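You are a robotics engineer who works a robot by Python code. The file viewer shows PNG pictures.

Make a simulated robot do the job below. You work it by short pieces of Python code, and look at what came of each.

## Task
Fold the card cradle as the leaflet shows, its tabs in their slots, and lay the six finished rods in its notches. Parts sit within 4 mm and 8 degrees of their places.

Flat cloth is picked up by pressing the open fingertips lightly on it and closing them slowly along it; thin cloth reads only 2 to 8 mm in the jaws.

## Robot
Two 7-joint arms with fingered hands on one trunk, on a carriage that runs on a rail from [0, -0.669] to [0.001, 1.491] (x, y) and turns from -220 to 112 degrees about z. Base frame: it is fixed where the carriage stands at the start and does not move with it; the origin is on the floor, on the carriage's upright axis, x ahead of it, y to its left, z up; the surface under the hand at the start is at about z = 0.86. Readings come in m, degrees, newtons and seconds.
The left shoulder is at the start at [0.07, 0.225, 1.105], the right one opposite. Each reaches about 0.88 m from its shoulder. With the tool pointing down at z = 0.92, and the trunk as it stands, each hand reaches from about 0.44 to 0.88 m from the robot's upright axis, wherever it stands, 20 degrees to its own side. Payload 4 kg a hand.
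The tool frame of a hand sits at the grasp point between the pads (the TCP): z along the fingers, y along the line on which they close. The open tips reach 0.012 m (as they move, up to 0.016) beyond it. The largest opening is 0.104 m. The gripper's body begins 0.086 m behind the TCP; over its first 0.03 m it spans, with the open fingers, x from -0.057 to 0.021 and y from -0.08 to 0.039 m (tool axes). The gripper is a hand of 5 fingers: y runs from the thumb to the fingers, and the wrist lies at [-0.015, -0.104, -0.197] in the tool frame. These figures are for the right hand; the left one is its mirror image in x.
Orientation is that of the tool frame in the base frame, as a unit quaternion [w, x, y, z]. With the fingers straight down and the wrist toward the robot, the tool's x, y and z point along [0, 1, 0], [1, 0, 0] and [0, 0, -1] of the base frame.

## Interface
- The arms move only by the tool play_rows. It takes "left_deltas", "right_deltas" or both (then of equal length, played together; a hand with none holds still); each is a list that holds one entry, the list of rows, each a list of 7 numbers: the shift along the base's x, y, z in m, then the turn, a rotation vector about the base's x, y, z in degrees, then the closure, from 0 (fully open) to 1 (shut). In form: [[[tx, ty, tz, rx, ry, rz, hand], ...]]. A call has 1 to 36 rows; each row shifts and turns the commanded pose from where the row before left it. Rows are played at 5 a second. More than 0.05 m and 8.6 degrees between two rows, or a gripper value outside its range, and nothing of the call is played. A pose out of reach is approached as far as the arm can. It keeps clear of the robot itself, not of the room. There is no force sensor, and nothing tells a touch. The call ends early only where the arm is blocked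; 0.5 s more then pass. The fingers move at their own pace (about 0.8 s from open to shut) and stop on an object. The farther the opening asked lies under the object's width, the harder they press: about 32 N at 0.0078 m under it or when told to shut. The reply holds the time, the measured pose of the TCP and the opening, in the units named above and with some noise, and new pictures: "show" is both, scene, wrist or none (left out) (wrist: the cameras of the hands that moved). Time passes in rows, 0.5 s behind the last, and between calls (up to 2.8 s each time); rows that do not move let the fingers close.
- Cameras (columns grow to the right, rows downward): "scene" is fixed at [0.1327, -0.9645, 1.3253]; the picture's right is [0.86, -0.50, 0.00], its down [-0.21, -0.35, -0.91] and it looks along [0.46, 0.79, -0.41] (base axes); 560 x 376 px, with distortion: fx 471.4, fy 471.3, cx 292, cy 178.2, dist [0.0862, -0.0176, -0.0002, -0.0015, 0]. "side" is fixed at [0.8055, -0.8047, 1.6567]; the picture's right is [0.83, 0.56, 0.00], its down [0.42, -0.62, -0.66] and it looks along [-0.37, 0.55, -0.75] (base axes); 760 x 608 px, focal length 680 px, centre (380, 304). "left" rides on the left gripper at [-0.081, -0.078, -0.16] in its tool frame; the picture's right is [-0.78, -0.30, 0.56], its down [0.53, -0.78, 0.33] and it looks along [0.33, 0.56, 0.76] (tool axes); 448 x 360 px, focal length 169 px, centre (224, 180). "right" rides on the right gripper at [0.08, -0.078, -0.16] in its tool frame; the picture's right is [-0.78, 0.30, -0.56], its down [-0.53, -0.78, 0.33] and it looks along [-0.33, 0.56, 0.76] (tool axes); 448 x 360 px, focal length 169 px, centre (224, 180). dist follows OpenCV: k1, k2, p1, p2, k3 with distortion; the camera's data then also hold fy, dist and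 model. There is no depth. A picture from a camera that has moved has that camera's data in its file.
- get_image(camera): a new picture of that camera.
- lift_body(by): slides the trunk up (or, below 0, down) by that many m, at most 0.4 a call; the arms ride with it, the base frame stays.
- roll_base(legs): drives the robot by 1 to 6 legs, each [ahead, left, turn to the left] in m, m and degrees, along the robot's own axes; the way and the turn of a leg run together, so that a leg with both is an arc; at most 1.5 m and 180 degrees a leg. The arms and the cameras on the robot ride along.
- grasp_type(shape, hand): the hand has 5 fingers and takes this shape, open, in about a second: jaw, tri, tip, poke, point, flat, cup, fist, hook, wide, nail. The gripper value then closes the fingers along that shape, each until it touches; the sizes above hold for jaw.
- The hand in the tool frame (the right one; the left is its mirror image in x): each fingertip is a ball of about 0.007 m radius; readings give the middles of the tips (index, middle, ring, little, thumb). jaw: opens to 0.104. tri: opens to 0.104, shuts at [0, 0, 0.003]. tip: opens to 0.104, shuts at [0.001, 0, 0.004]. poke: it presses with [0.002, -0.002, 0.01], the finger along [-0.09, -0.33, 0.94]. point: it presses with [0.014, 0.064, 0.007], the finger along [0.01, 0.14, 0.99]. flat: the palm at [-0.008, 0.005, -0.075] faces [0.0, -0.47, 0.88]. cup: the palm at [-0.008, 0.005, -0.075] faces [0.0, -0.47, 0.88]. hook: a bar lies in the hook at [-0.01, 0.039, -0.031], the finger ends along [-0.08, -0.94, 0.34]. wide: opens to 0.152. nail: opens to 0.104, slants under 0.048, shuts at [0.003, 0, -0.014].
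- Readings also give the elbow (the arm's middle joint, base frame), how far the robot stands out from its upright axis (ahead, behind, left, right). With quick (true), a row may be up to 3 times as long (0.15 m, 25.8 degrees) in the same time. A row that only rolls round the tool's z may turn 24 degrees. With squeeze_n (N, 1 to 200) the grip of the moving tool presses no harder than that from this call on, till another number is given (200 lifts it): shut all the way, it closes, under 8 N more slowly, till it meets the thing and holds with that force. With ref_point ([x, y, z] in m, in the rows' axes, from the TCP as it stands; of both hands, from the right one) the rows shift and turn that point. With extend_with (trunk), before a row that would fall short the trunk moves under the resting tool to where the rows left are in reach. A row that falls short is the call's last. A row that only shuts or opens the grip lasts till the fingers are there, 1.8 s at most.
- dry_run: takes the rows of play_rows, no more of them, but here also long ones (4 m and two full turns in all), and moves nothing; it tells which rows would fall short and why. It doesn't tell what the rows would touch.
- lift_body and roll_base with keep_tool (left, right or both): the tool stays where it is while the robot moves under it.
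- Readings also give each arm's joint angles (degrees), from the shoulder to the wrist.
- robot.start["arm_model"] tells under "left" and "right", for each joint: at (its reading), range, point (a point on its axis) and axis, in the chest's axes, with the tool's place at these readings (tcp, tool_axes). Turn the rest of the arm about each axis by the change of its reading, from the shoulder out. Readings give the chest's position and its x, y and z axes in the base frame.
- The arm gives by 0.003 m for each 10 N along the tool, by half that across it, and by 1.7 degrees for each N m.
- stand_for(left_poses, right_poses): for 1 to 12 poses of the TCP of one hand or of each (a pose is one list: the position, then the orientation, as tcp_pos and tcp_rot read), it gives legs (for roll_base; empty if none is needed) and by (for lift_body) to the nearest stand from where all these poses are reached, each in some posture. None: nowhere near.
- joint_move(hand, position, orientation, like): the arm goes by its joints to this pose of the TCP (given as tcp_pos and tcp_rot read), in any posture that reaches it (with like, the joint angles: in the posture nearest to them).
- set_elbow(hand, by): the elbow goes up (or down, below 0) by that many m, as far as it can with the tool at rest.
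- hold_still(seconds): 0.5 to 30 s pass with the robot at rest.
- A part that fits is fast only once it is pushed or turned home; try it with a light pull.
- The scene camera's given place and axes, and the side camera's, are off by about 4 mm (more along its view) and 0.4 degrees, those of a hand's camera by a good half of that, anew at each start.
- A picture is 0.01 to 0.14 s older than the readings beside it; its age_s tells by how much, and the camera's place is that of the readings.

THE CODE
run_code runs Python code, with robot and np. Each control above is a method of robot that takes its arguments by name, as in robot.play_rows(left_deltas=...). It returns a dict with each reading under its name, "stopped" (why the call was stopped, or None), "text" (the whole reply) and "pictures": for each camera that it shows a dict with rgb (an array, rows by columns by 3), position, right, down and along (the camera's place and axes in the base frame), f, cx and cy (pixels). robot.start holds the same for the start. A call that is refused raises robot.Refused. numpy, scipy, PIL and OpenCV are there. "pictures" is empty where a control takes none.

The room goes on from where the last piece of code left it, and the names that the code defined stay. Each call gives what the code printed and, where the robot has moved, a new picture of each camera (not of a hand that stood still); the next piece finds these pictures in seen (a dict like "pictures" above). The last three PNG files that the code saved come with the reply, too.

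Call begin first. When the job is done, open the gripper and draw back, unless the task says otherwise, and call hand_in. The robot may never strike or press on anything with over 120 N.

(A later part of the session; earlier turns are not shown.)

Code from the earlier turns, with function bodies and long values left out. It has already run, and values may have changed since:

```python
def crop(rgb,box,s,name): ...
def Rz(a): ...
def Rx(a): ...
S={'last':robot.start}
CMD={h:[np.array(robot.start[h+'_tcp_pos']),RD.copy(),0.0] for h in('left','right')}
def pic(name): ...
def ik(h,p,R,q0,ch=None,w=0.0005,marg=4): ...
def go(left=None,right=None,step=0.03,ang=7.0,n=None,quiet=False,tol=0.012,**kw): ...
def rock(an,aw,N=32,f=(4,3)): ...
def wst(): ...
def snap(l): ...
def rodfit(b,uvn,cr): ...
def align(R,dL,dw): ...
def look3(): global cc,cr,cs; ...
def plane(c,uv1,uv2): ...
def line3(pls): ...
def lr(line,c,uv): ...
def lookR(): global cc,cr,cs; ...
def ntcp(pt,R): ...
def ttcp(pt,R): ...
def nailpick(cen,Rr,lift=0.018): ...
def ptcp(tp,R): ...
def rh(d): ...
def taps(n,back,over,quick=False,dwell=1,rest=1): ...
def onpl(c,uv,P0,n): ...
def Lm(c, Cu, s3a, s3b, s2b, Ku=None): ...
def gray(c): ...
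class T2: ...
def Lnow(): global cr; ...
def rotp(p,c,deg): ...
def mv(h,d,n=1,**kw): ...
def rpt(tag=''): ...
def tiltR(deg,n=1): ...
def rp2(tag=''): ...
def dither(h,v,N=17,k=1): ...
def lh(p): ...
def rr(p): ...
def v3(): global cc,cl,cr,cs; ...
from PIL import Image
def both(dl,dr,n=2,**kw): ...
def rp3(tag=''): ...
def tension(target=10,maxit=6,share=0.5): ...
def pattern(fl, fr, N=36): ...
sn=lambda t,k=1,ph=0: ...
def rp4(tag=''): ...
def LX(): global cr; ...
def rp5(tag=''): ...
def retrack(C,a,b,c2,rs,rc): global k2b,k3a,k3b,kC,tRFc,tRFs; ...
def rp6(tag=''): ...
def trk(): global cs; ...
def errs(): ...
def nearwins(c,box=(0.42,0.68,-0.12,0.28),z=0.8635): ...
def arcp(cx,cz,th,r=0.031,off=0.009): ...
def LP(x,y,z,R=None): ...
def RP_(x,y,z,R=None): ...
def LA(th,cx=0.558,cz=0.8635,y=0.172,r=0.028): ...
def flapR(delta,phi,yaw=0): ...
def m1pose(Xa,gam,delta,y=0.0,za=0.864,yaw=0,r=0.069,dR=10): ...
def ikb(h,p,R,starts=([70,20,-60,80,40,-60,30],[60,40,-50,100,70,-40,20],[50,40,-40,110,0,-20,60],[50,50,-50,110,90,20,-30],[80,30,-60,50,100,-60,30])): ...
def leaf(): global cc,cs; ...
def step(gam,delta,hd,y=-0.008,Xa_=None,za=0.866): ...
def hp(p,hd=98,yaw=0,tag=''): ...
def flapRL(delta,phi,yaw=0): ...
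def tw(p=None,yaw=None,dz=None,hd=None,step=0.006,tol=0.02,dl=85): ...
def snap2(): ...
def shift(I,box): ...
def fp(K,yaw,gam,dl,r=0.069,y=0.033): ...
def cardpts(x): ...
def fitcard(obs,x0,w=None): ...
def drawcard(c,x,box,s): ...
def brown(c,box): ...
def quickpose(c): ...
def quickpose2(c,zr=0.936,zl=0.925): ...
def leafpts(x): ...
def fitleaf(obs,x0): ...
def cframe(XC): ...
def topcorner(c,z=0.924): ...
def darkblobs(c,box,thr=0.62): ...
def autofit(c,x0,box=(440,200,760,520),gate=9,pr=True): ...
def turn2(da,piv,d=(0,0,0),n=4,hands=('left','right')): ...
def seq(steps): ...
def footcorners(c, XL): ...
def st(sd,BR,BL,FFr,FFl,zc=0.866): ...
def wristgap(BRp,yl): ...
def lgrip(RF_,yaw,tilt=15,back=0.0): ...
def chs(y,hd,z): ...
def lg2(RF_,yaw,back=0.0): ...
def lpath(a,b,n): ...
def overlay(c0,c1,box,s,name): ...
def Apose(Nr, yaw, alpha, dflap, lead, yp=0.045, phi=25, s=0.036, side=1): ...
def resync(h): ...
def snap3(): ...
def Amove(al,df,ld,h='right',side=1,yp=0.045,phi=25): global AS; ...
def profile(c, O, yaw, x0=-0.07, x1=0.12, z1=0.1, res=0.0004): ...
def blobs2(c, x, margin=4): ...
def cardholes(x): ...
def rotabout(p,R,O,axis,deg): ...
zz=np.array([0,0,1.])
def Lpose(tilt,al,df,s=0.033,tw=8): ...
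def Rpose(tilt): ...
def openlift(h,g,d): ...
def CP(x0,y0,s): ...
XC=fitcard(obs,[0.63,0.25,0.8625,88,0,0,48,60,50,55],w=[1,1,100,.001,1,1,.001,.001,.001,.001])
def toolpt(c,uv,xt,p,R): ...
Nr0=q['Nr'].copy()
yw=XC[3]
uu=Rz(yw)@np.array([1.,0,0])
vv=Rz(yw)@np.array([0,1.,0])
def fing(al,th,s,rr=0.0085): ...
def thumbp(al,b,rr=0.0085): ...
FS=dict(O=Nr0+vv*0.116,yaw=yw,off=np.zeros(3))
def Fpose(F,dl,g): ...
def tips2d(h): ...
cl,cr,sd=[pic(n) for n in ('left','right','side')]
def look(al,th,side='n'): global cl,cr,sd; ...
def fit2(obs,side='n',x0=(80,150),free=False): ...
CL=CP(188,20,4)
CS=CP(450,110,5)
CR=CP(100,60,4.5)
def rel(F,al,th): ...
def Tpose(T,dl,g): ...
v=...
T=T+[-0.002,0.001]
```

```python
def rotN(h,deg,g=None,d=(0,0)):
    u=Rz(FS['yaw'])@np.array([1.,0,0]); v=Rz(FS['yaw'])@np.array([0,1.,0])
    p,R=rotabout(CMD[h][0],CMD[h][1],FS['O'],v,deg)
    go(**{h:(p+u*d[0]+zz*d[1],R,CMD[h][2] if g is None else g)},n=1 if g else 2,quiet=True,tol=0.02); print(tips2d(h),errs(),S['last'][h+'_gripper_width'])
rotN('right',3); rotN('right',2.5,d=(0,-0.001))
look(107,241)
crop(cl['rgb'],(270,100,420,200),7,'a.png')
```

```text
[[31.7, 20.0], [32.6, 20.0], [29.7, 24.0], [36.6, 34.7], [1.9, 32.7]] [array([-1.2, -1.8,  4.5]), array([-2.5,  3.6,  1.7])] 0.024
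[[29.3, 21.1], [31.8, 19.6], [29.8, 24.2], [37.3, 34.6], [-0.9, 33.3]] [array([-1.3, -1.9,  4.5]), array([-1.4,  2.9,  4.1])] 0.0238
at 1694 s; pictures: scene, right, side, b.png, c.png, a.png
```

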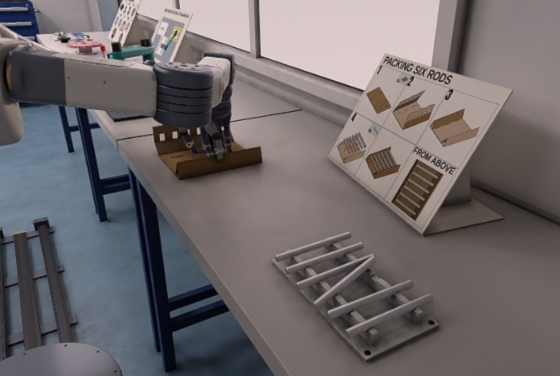

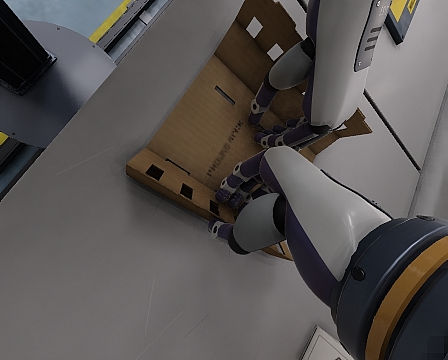

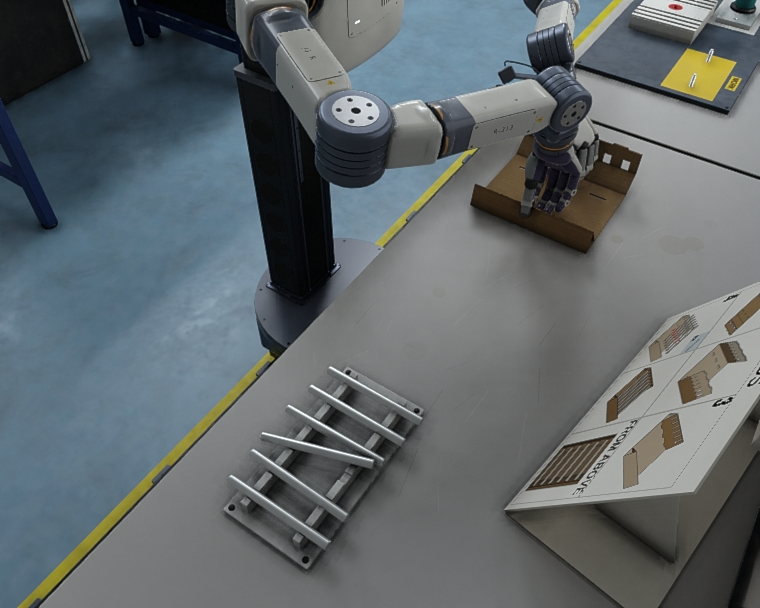

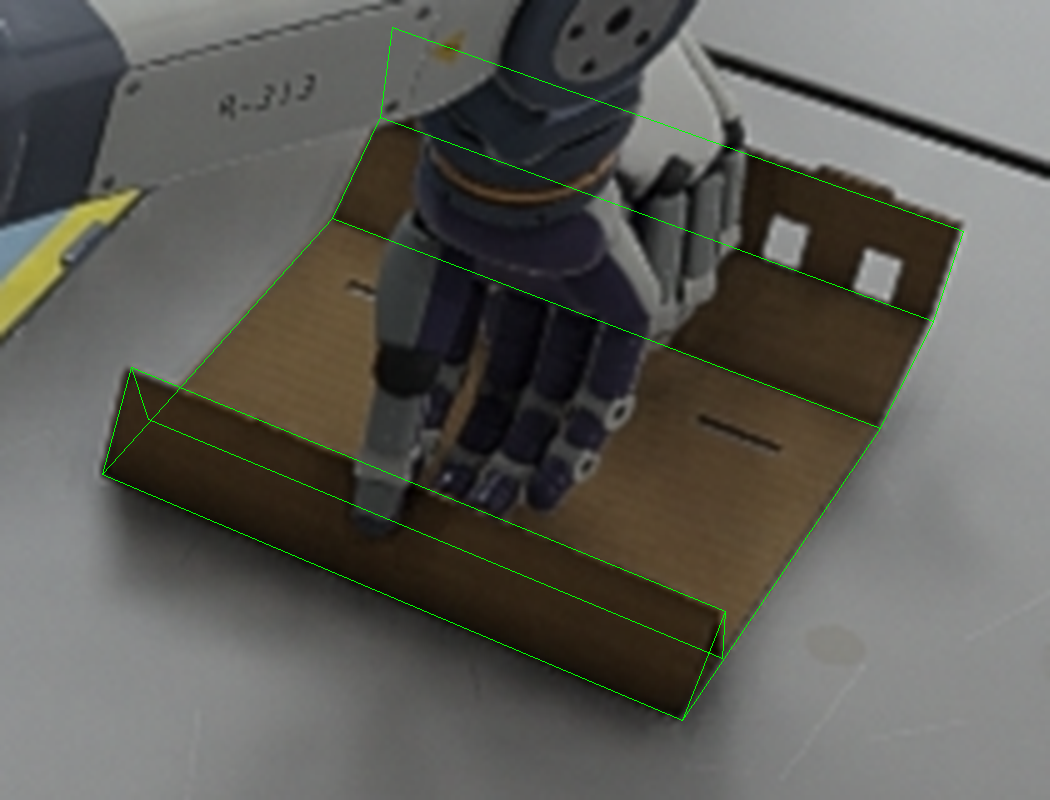

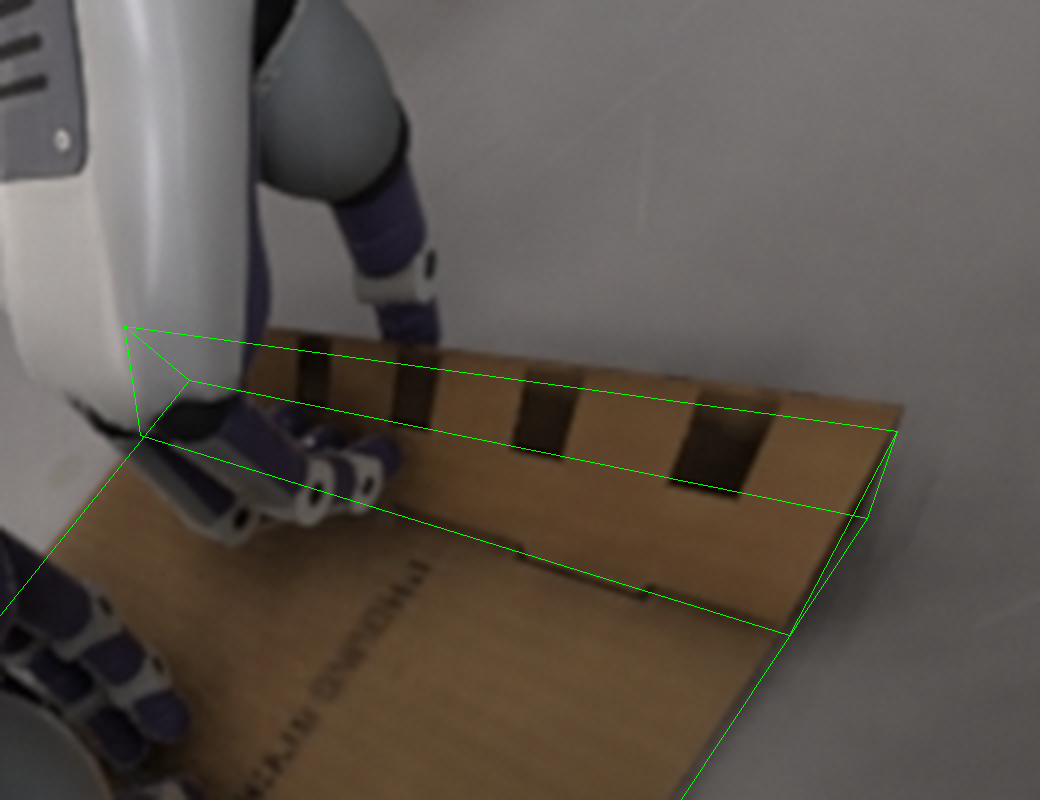

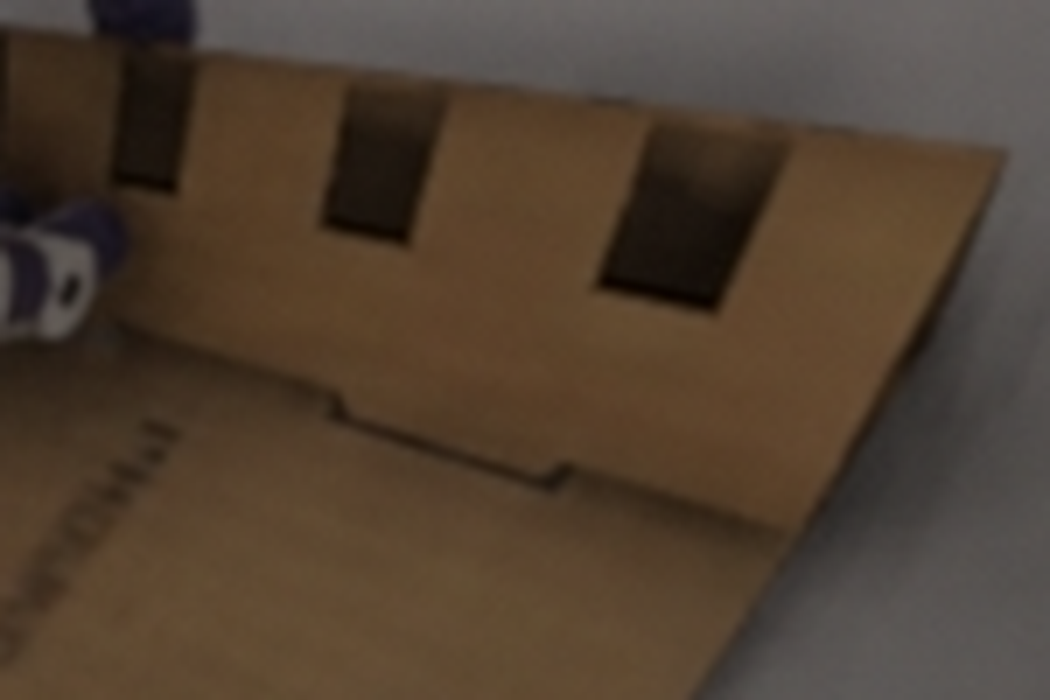

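```python
im0=cl['rgb'].copy()
rotN('right',0,d=(0.001,-0.003)); c1=pic('left')
rotN('right',0,d=(0.001,-0.002)); c2=pic('left')
def stack(ims,box,s,name):
    a=[np.array(Image.fromarray(i).crop(box).resize((int((box[2]-box[0])*s),int((box[3]-box[1])*s)),Image.LANCZOS)) for i in ims]
    Image.fromarray(np.vstack(a)).save(name)
stack([im0,c1['rgb'],c2['rgb']],(280,110,425,185),6,'a.png')
cr=pic('right'); crop(cr['rgb'],(110,130,250,250),7,'b.png')
```

```text
[[30.1, 19.6], [32.2, 19.7], [30.6, 22.7], [38.1, 33.1], [-0.1, 31.7]] [array([-1.4, -1.9,  4.5]), array([-2.8,  2.7,  5.5])] 0.0242
[[31.7, 18.6], [33.8, 18.7], [32.3, 21.8], [39.8, 32.2], [-0.8, 32.3]] [array([-2.2,  0.1,  3.4]), array([-2.4,  3.3,  6.6])] 0.0249
at 1695 s; pictures: scene, left, side, a.png, b.png
```

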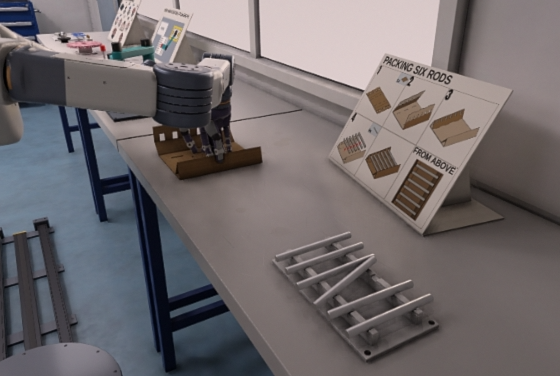

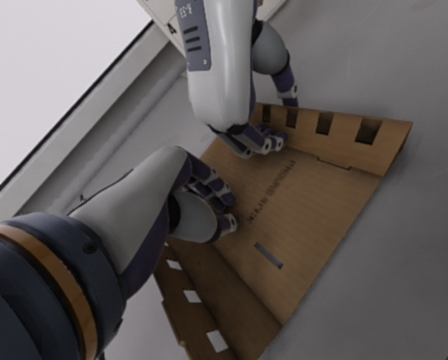

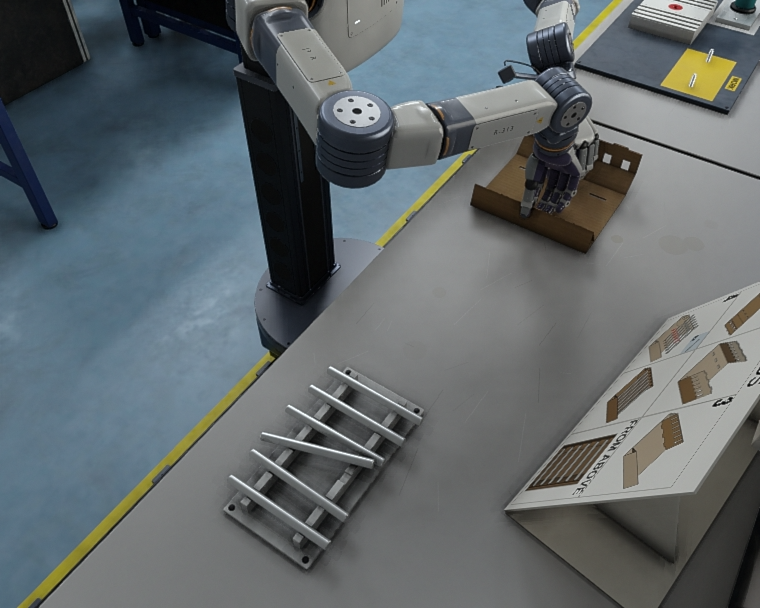

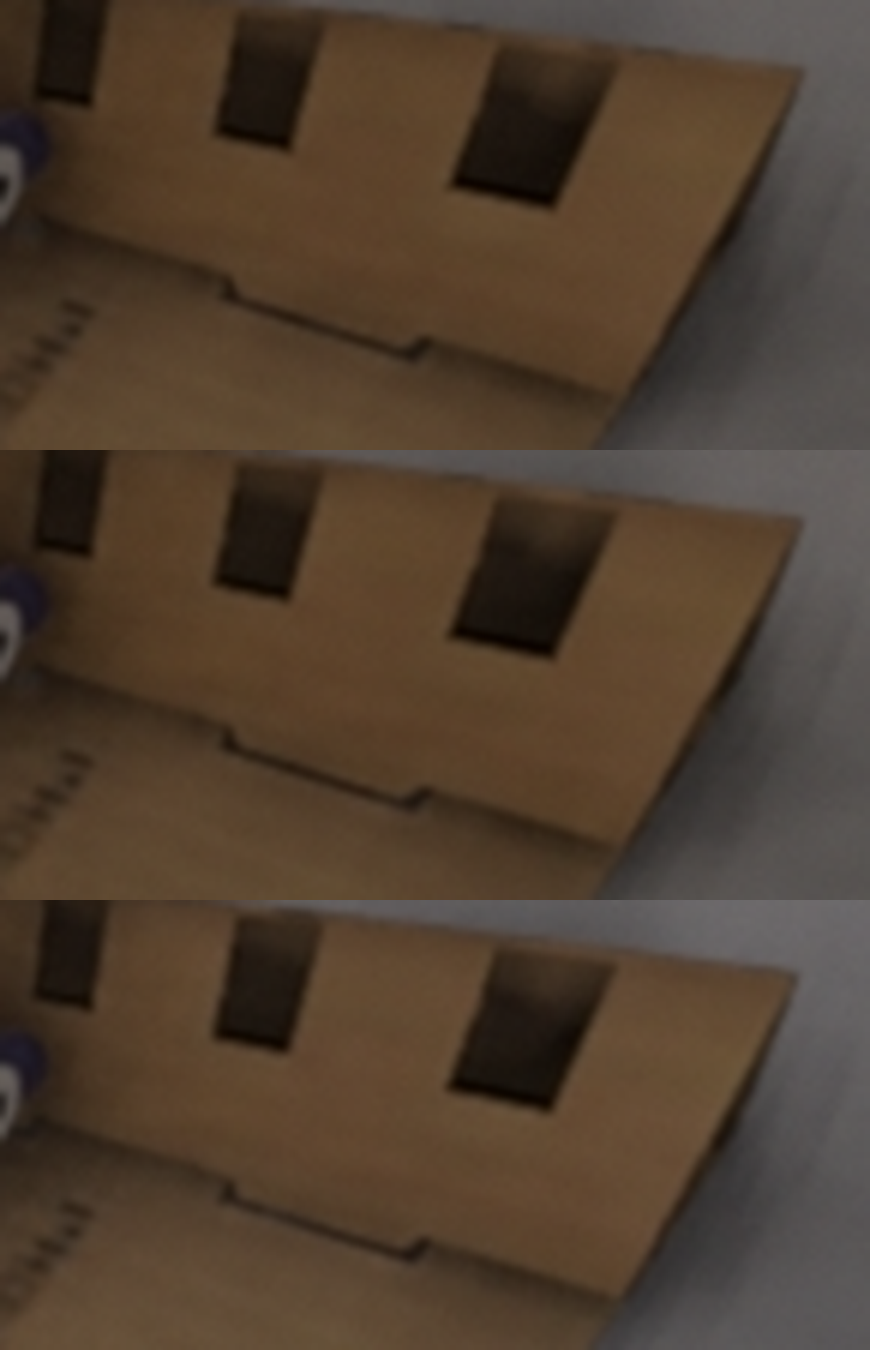

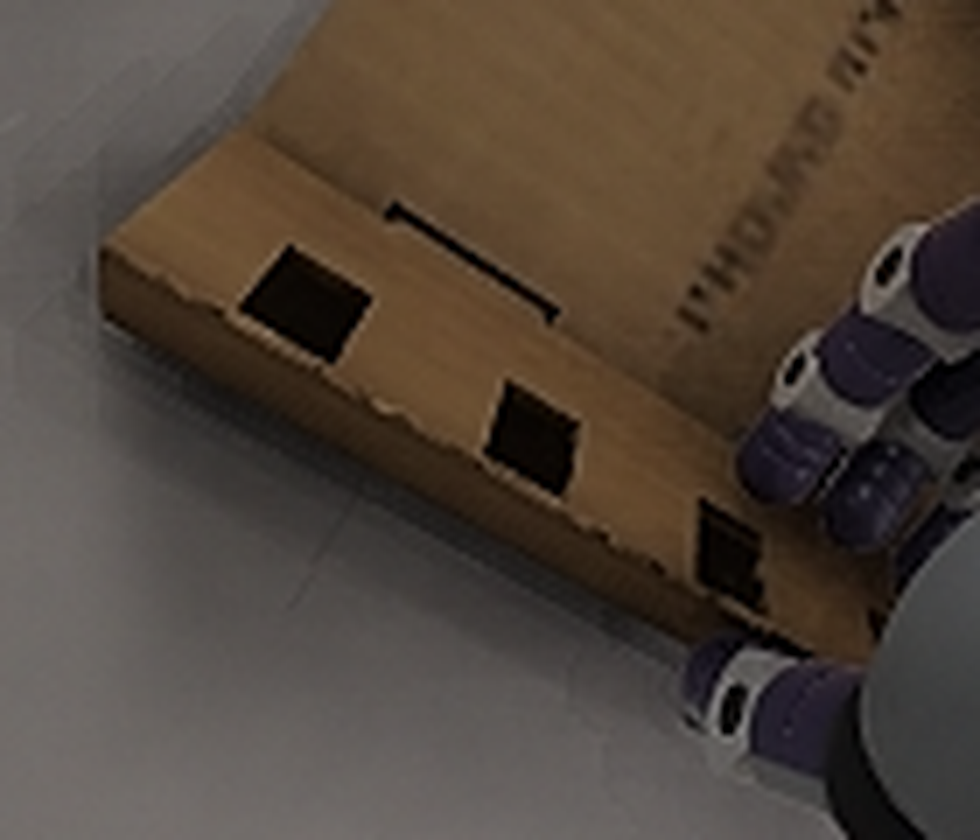

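```python
rotN('right',0,d=(-0.002,0.005))
p,R,g=CMD['right']
go(right=[(p,R,0.72),(p,R,0.72),(p,R,0.72)],quiet=True)
print(tips2d('right'),errs())
c1=pic('left')
robot.hold_still(seconds=3)
c2=pic('left')
stack([im0,c1['rgb'],c2['rgb']],(260,100,425,185),5,'a.png')
cr=pic('right'); crop(cr['rgb'],(110,130,250,250),7,'b.png')
```

```text
[[33.0, 17.3], [35.0, 16.8], [31.2, 22.2], [38.6, 32.5], [0.3, 32.3]] [array([-2.1, -1.1,  4.5]), array([-2.6,  4.2,  2.1])] 0.0236
[[34.2, 14.9], [34.0, 14.7], [36.7, 18.4], [43.1, 29.1], [-5.3, 34.7]] [array([-2.5, -1. ,  4.5]), array([-1.1,  2.4,  2. ])]
at 1700 s; pictures: scene, right, left, side, a.png, b.png
```

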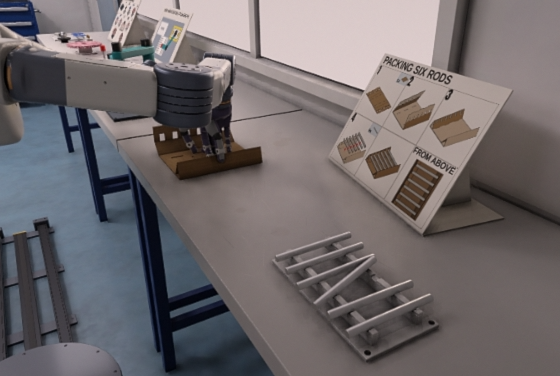

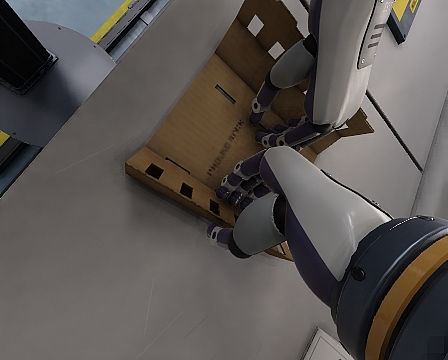

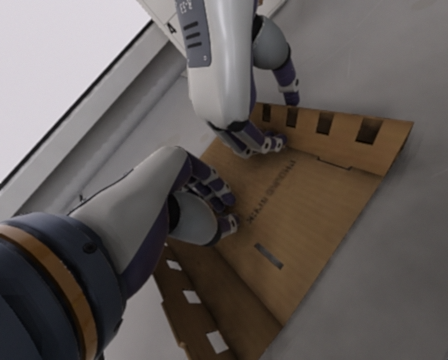

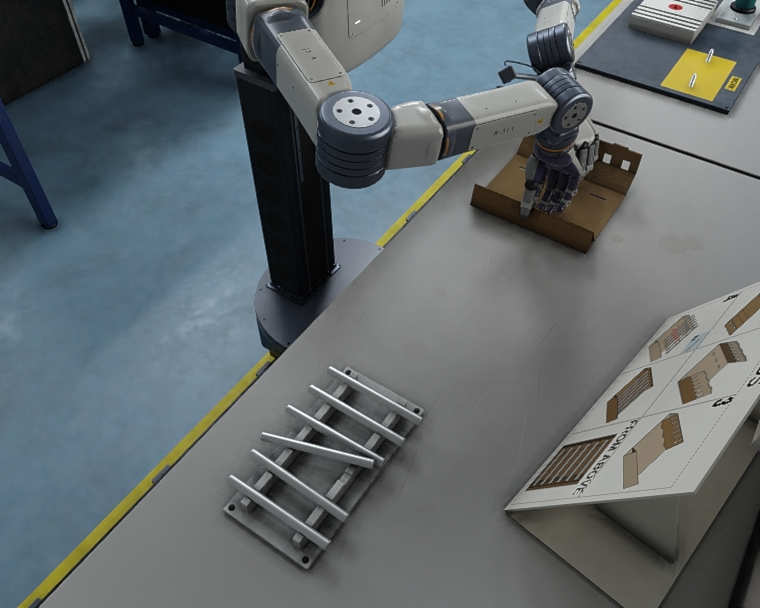

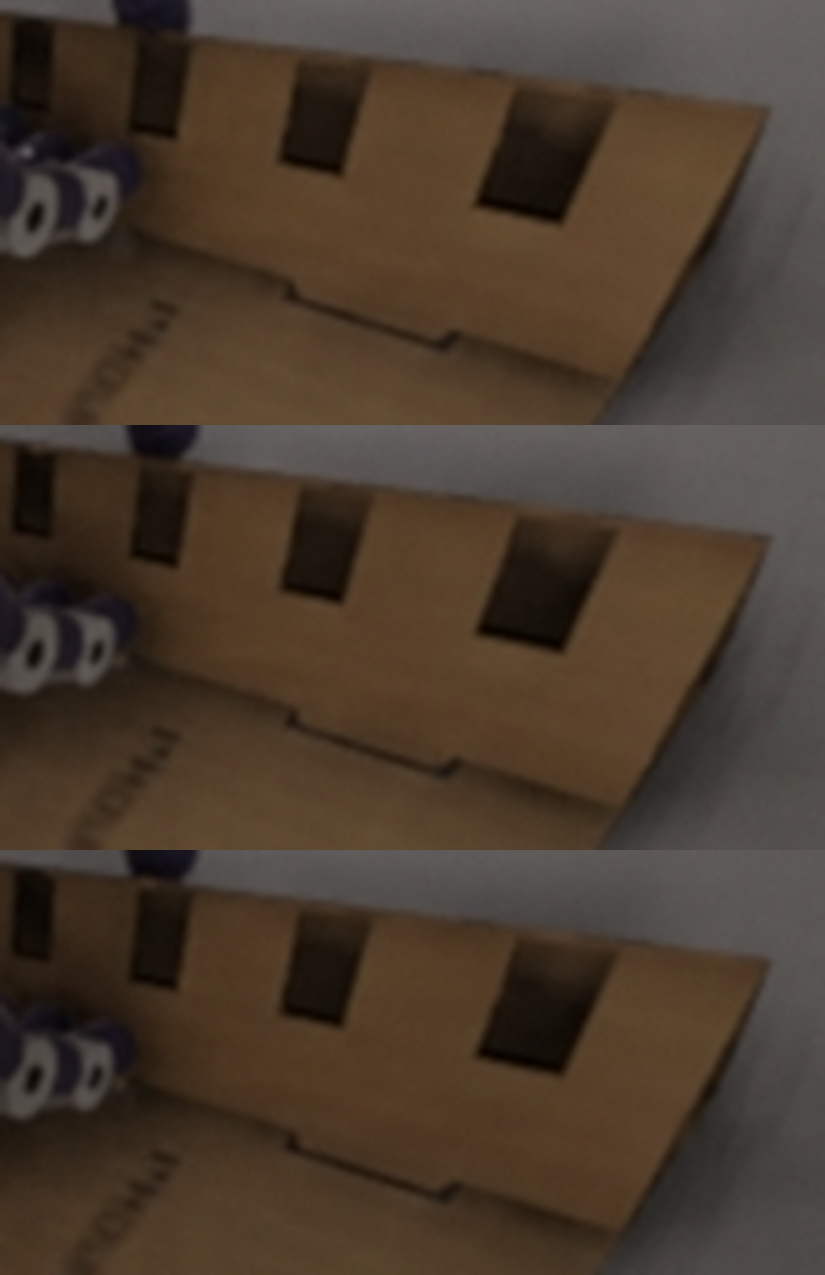

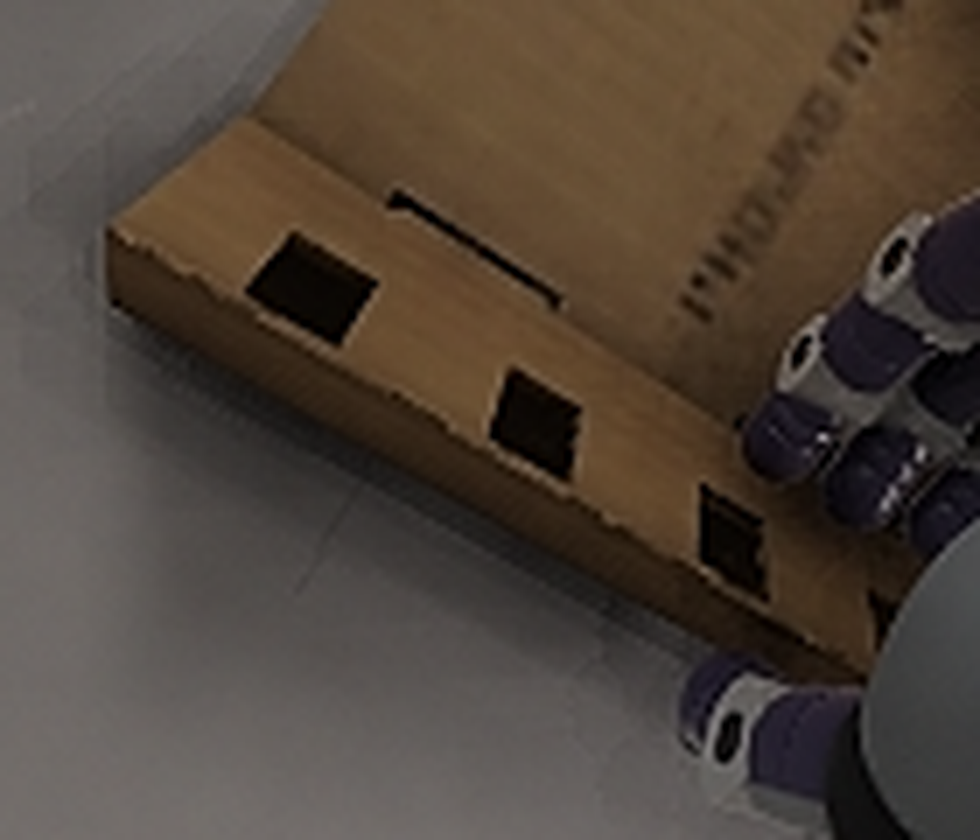

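```python
p,R,g=CMD['right']
go(right=[(p+[0,0.001,0.008],flapR(108,0,yw)[0],0.68),(p+[0,0,0.025],flapR(100,0,yw)[0],0.68),(p+[0,-0.015,0.06],flapR(95,0,yw)[0],0.68)],step=0.01)
robot.hold_still(seconds=3)
look(102,237)
crop(cr['rgb'],(110,110,300,290),5,'a.png')
```

```text
right p [0.5215 0.065  0.949 ] err mm [-1.4  2.4  0.8] rot err [ 0.1 -0.4 -0.2] w 0.0312 q [78.9, 44.4, -78.9, 97.4, 102.6, -69.0, -40.7] elb [0.3248, -0.264, 1.1326]
t 1702.0 stopped None chest [-0.0014, 0.185, 1.1772]
at 1705 s; pictures: scene, right, side, b.png, c.png, a.png
```

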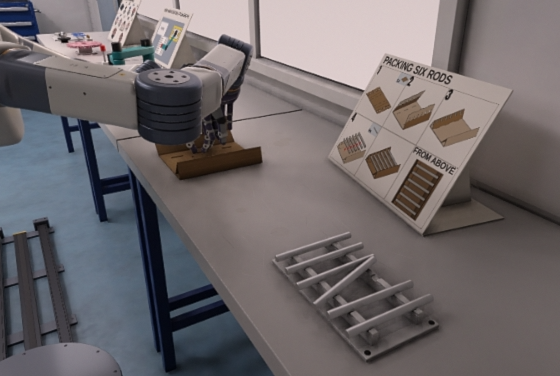

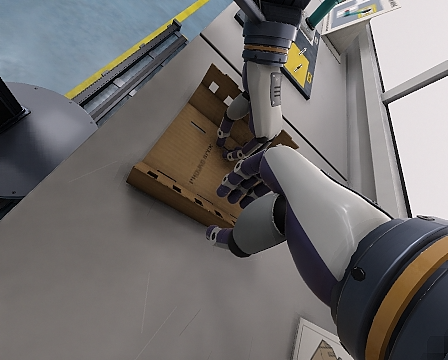

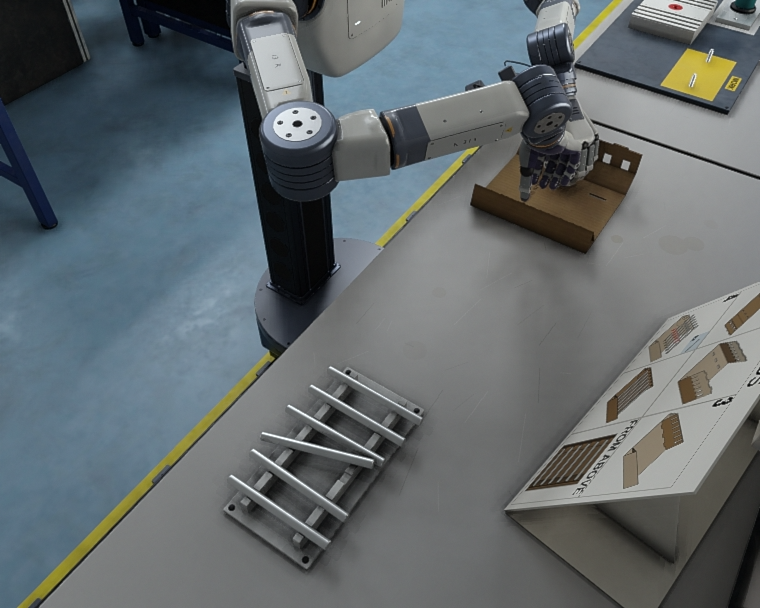

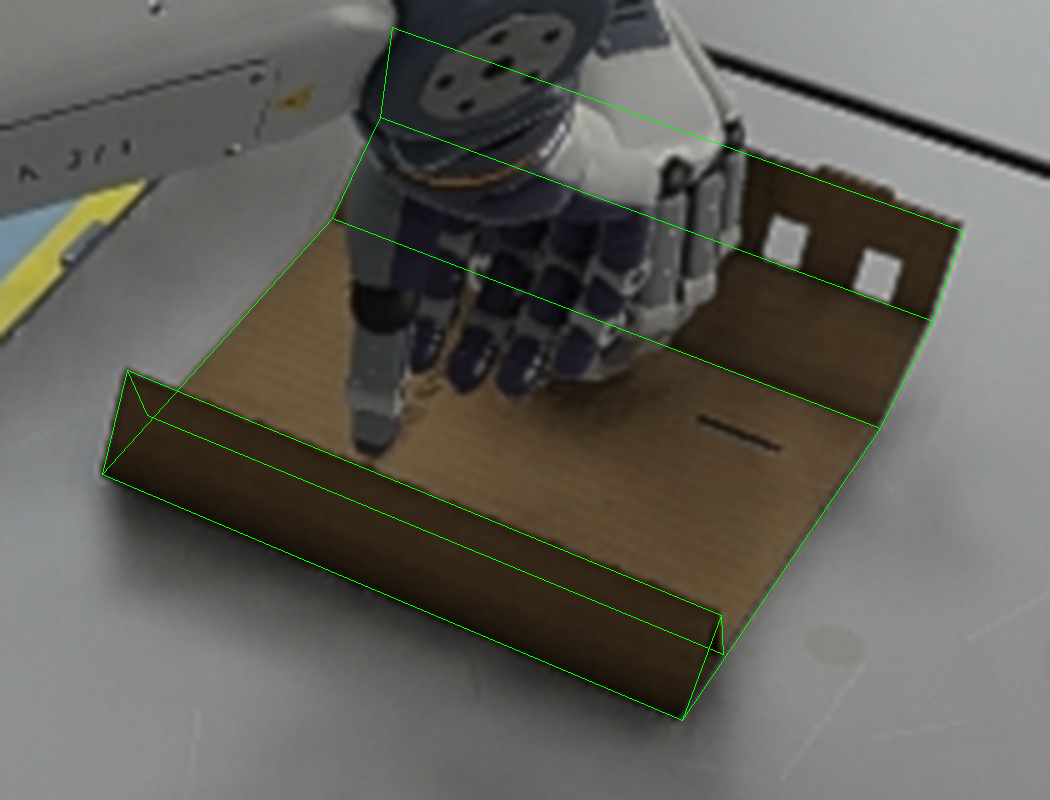

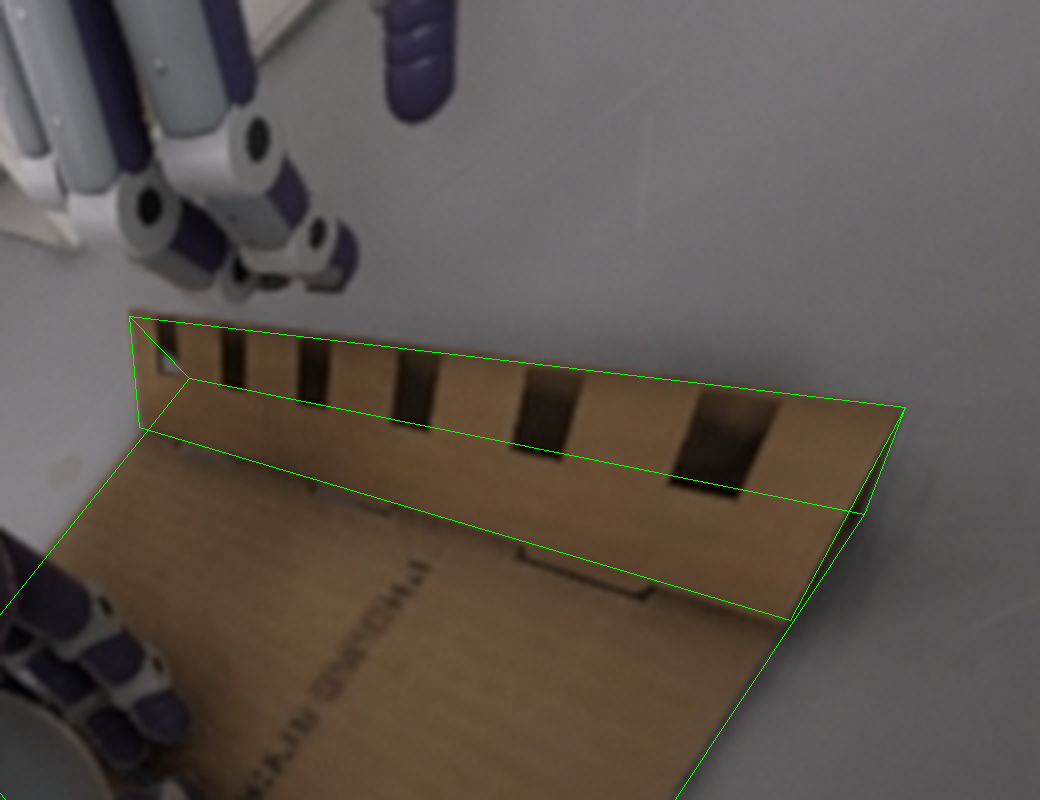

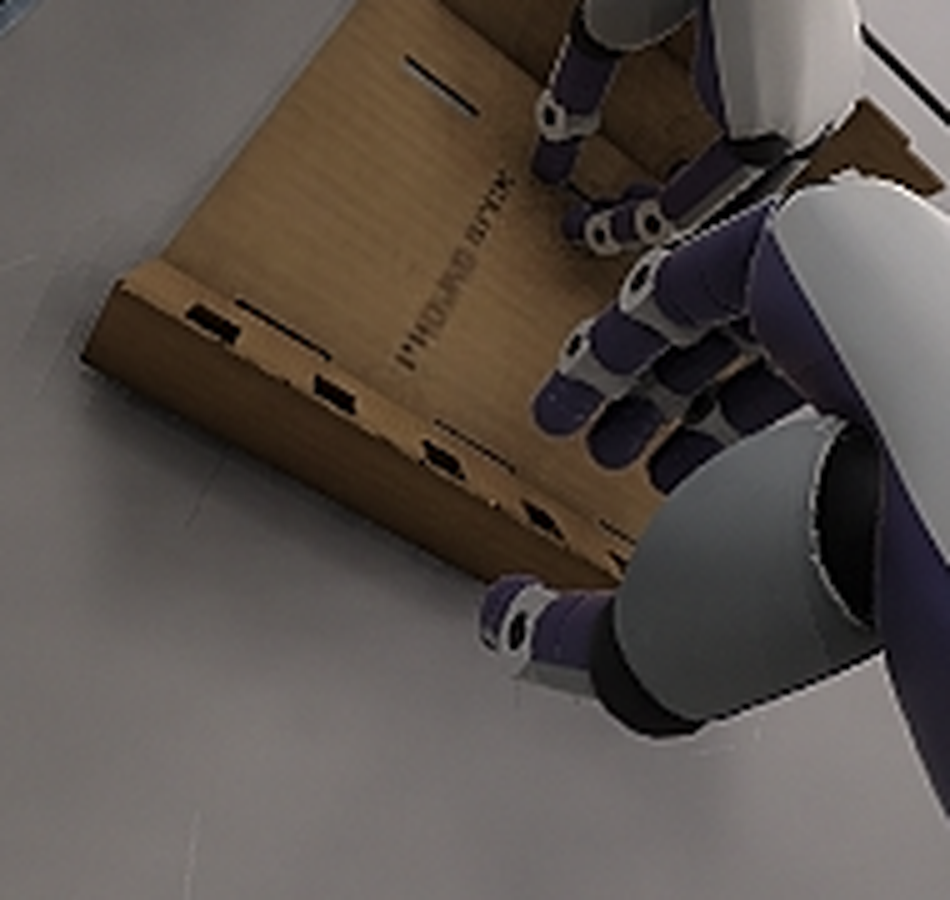

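```python
XC[6]=102.3; XC[7]=135
q=cardpts(XC); Kr0=q['Kr'].copy(); Kr0[2]=0.8628
FS=dict(O=Kr0+vv*0.116,yaw=yw+180,off=np.array([0.002,0,0.001]))
F0=fing(41,97,0.028)
pl,Rl,_=Fpose(F0+[-0.018,0.004],52,0.68)
Ra2=Rx(10)@flapR(88,0,55)[0]; pa2=Nr0+uu*0.056+vv*0.116+zz*0.0125
print(ik('left',pl,Rl,S['last']['left_joint angles']),ik('right',pa2,Ra2,S['last']['right_joint angles']))
go(left=[(CMD['left'][0]+[0,0,0.03],CMD['left'][1],0.9),(CMD['left'][0]+[0,0.005,0.10],CMD['left'][1],0.9),(CMD['left'][0]+[0,0.07,0.12],flapR(75,0,-70)[0],0.68),(pl+[0,0.01,0.06],Rl,0.68),(pl,Rl,0.68)])
go(right=[(pa2+[0,0,0.07],Ra2,0.9),(pa2+[0,0,0.012],Ra2,0.9)])
print(tips2d('left'),tips2d('right'))
look(41,97,'f')
Image.fromarray(drawcard(cr,XC,(0,0,448,360),2.3)).save('c.png')
```

```text
(array([ 38.6,  43.3, -39.3,  84.5, 126.3, -69.5, -78.5]), np.float64(0.0), np.float64(0.0), array([0.239, 0.635, 0.987])) (array([ 58.7,  46.8, -73. , 107.8,  71.1, -42.7,   3.8]), np.float64(0.0), np.float64(0.0), array([ 0.284, -0.274,  1.054]))
left p [0.5223 0.32   0.9117] err mm [-1.7 -0.5 -1.1] rot err [-0.1  0.2  0.1] w 0.0319 q [40.3, 45.6, -44.4, 84.9, 130.3, -66.7, -81.1] elb [0.2417, 0.6447, 1.0012]
t 1709.0 stopped None chest [-0.0003, 0.1854, 1.1832]
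right p [0.5203 0.1208 0.8876] err mm [-0.7  1.1  1.3] rot err [-0.3 -0.2 -0. ] w 0.0098 q [67.1, 48.0, -82.3, 108.8, 72.5, -38.5, 7.6] elb [0.294, -0.2761, 1.0874]
t 1711.2 stopped None chest [-0.0008, 0.1852, 1.1811]
[[-54.2, 59.7], [-54.2, 59.8], [-56.1, 62.8], [-62.4, 74.7], [-92.9, 31.3]] [[109.7, 23.4], [119.7, 21.8], [129.2, 24.7], [137.5, 35.5], [133.0, 19.9]]
at 1711 s; pictures: scene, right, left, side, b.png, a.png, c.png
```

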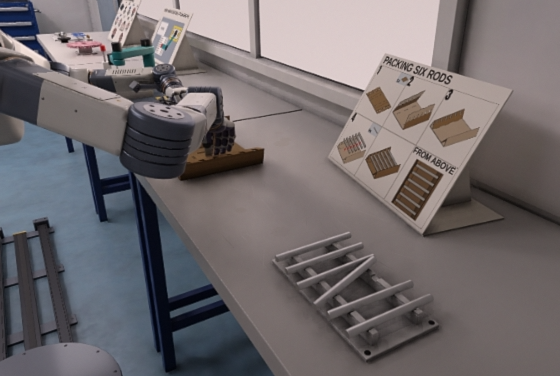

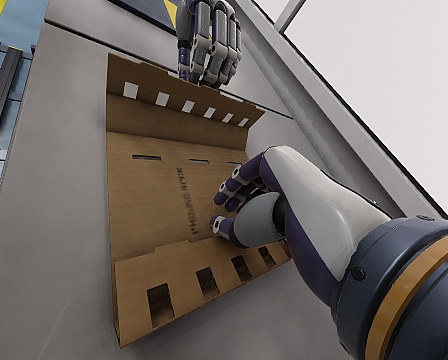

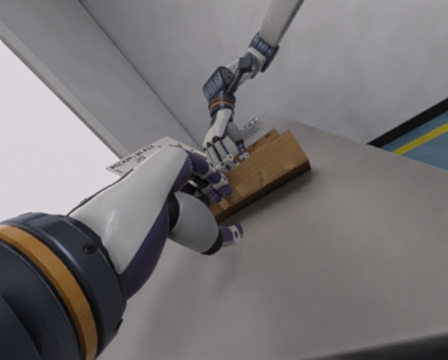

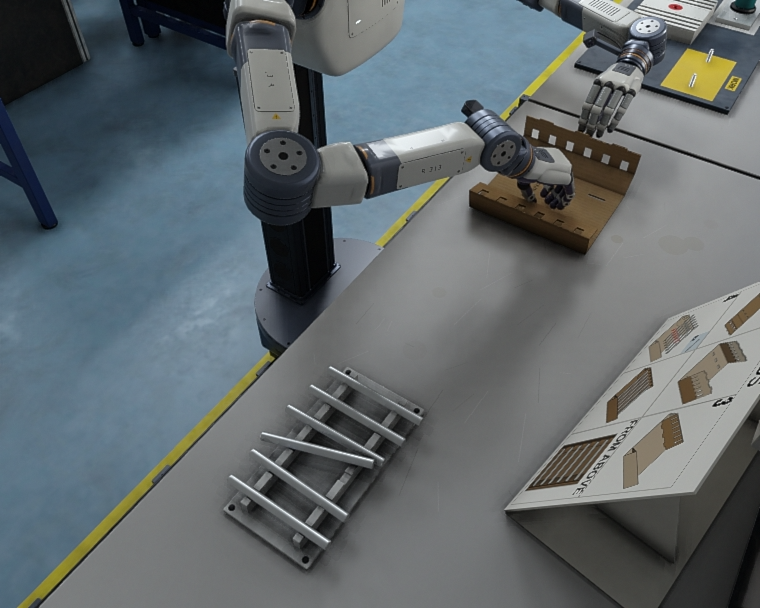

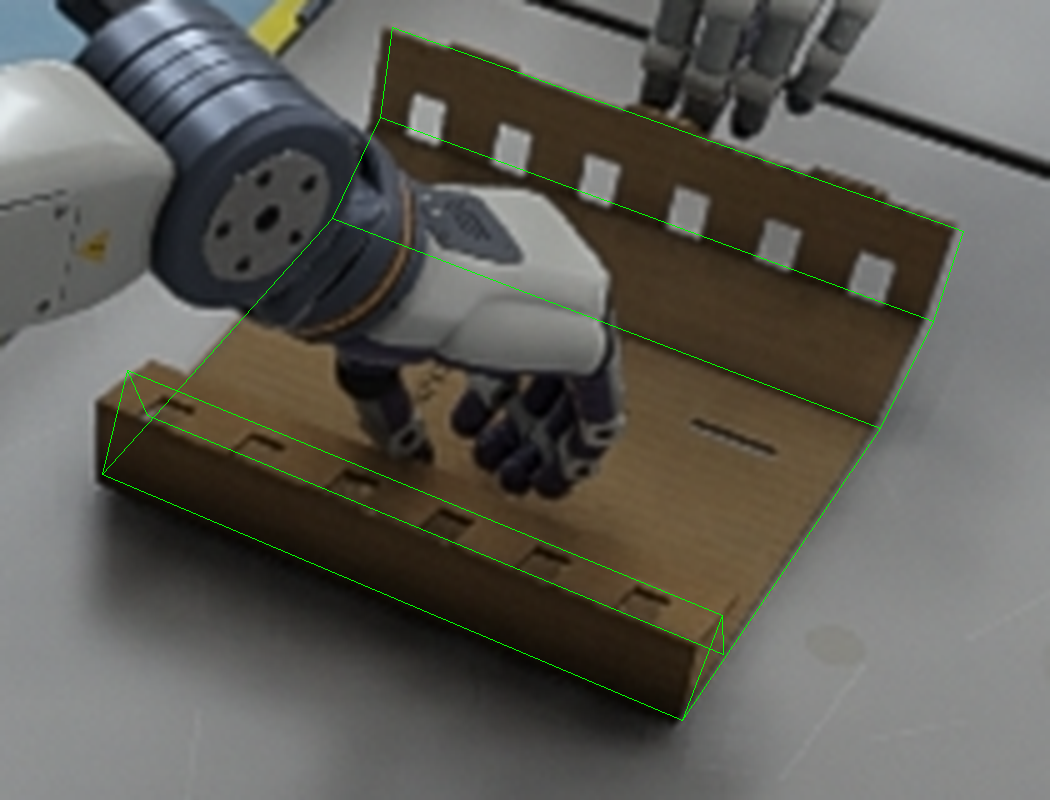

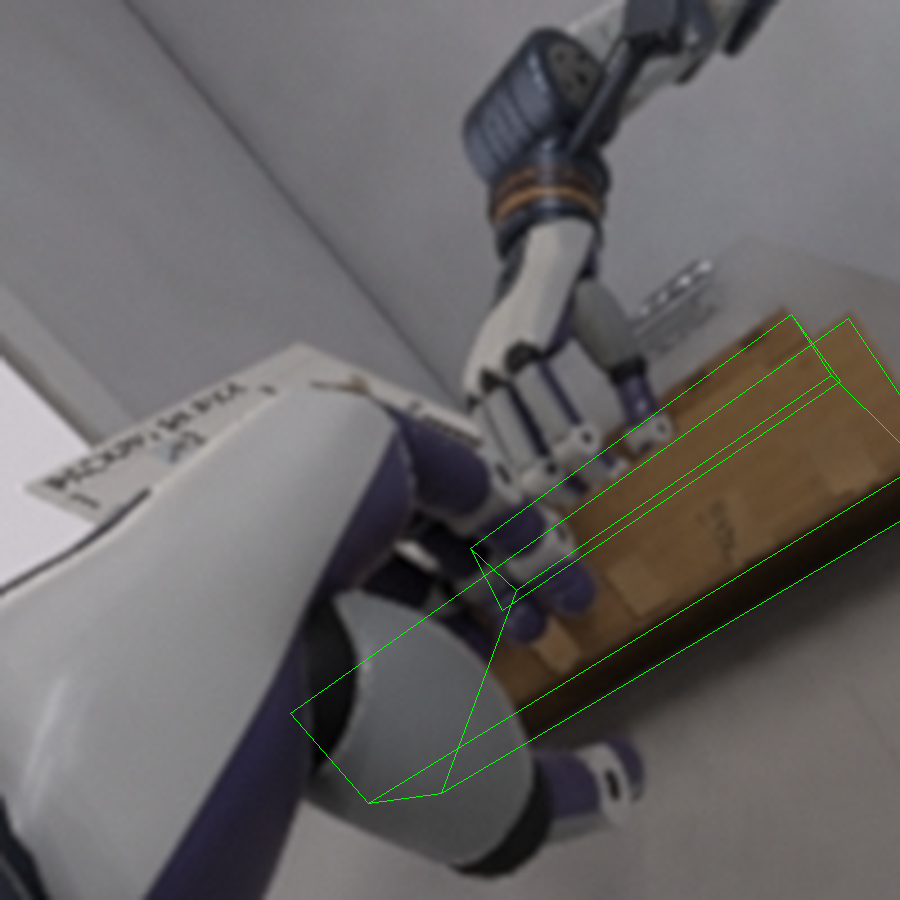

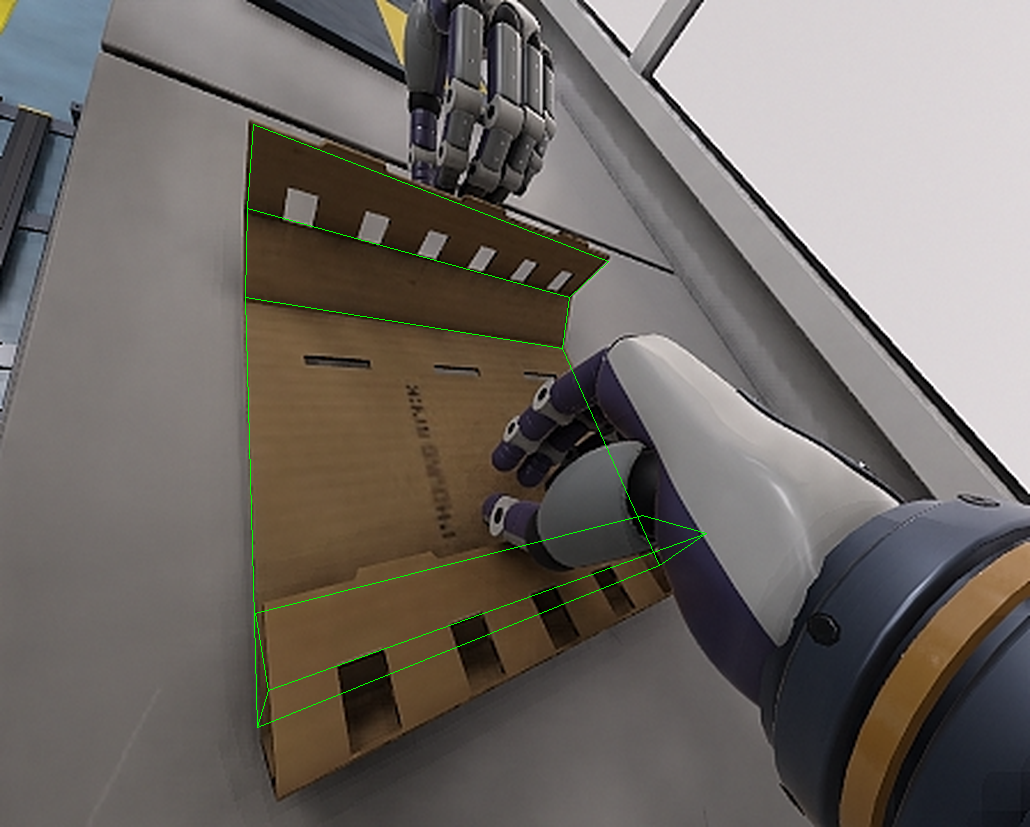

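```python
im1=sd['rgb'].copy()
go(right=[(CMD['right'][0]+[0,0.015,0.005],Ra2,0.9),(CMD['right'][0]+[0,0.02,0.06],Ra2,0.9)],step=0.01)
c1=pic('side'); robot.hold_still(seconds=5); c2=pic('side')
stack([im1,c1['rgb'],c2['rgb']],(455,170,640,265),4.5,'a.png')
cr=pic('right'); sd=c2
Image.fromarray(drawcard(cr,XC,(60,40,360,340),3.3)).save('c.png')
```

```text
right p [0.5196 0.1411 0.947 ] err mm [-1.4  1.4  0.7] rot err [-0.3 -0.2 -0. ] w 0.0099 q [72.7, 46.1, -79.7, 111.4, 74.3, -44.9, 12.7] elb [0.3113, -0.2701, 1.1127]
t 1713.2 stopped None chest [-0.0004, 0.1847, 1.1834]
at 1718 s; pictures: scene, right, side, a.png, c.png
```

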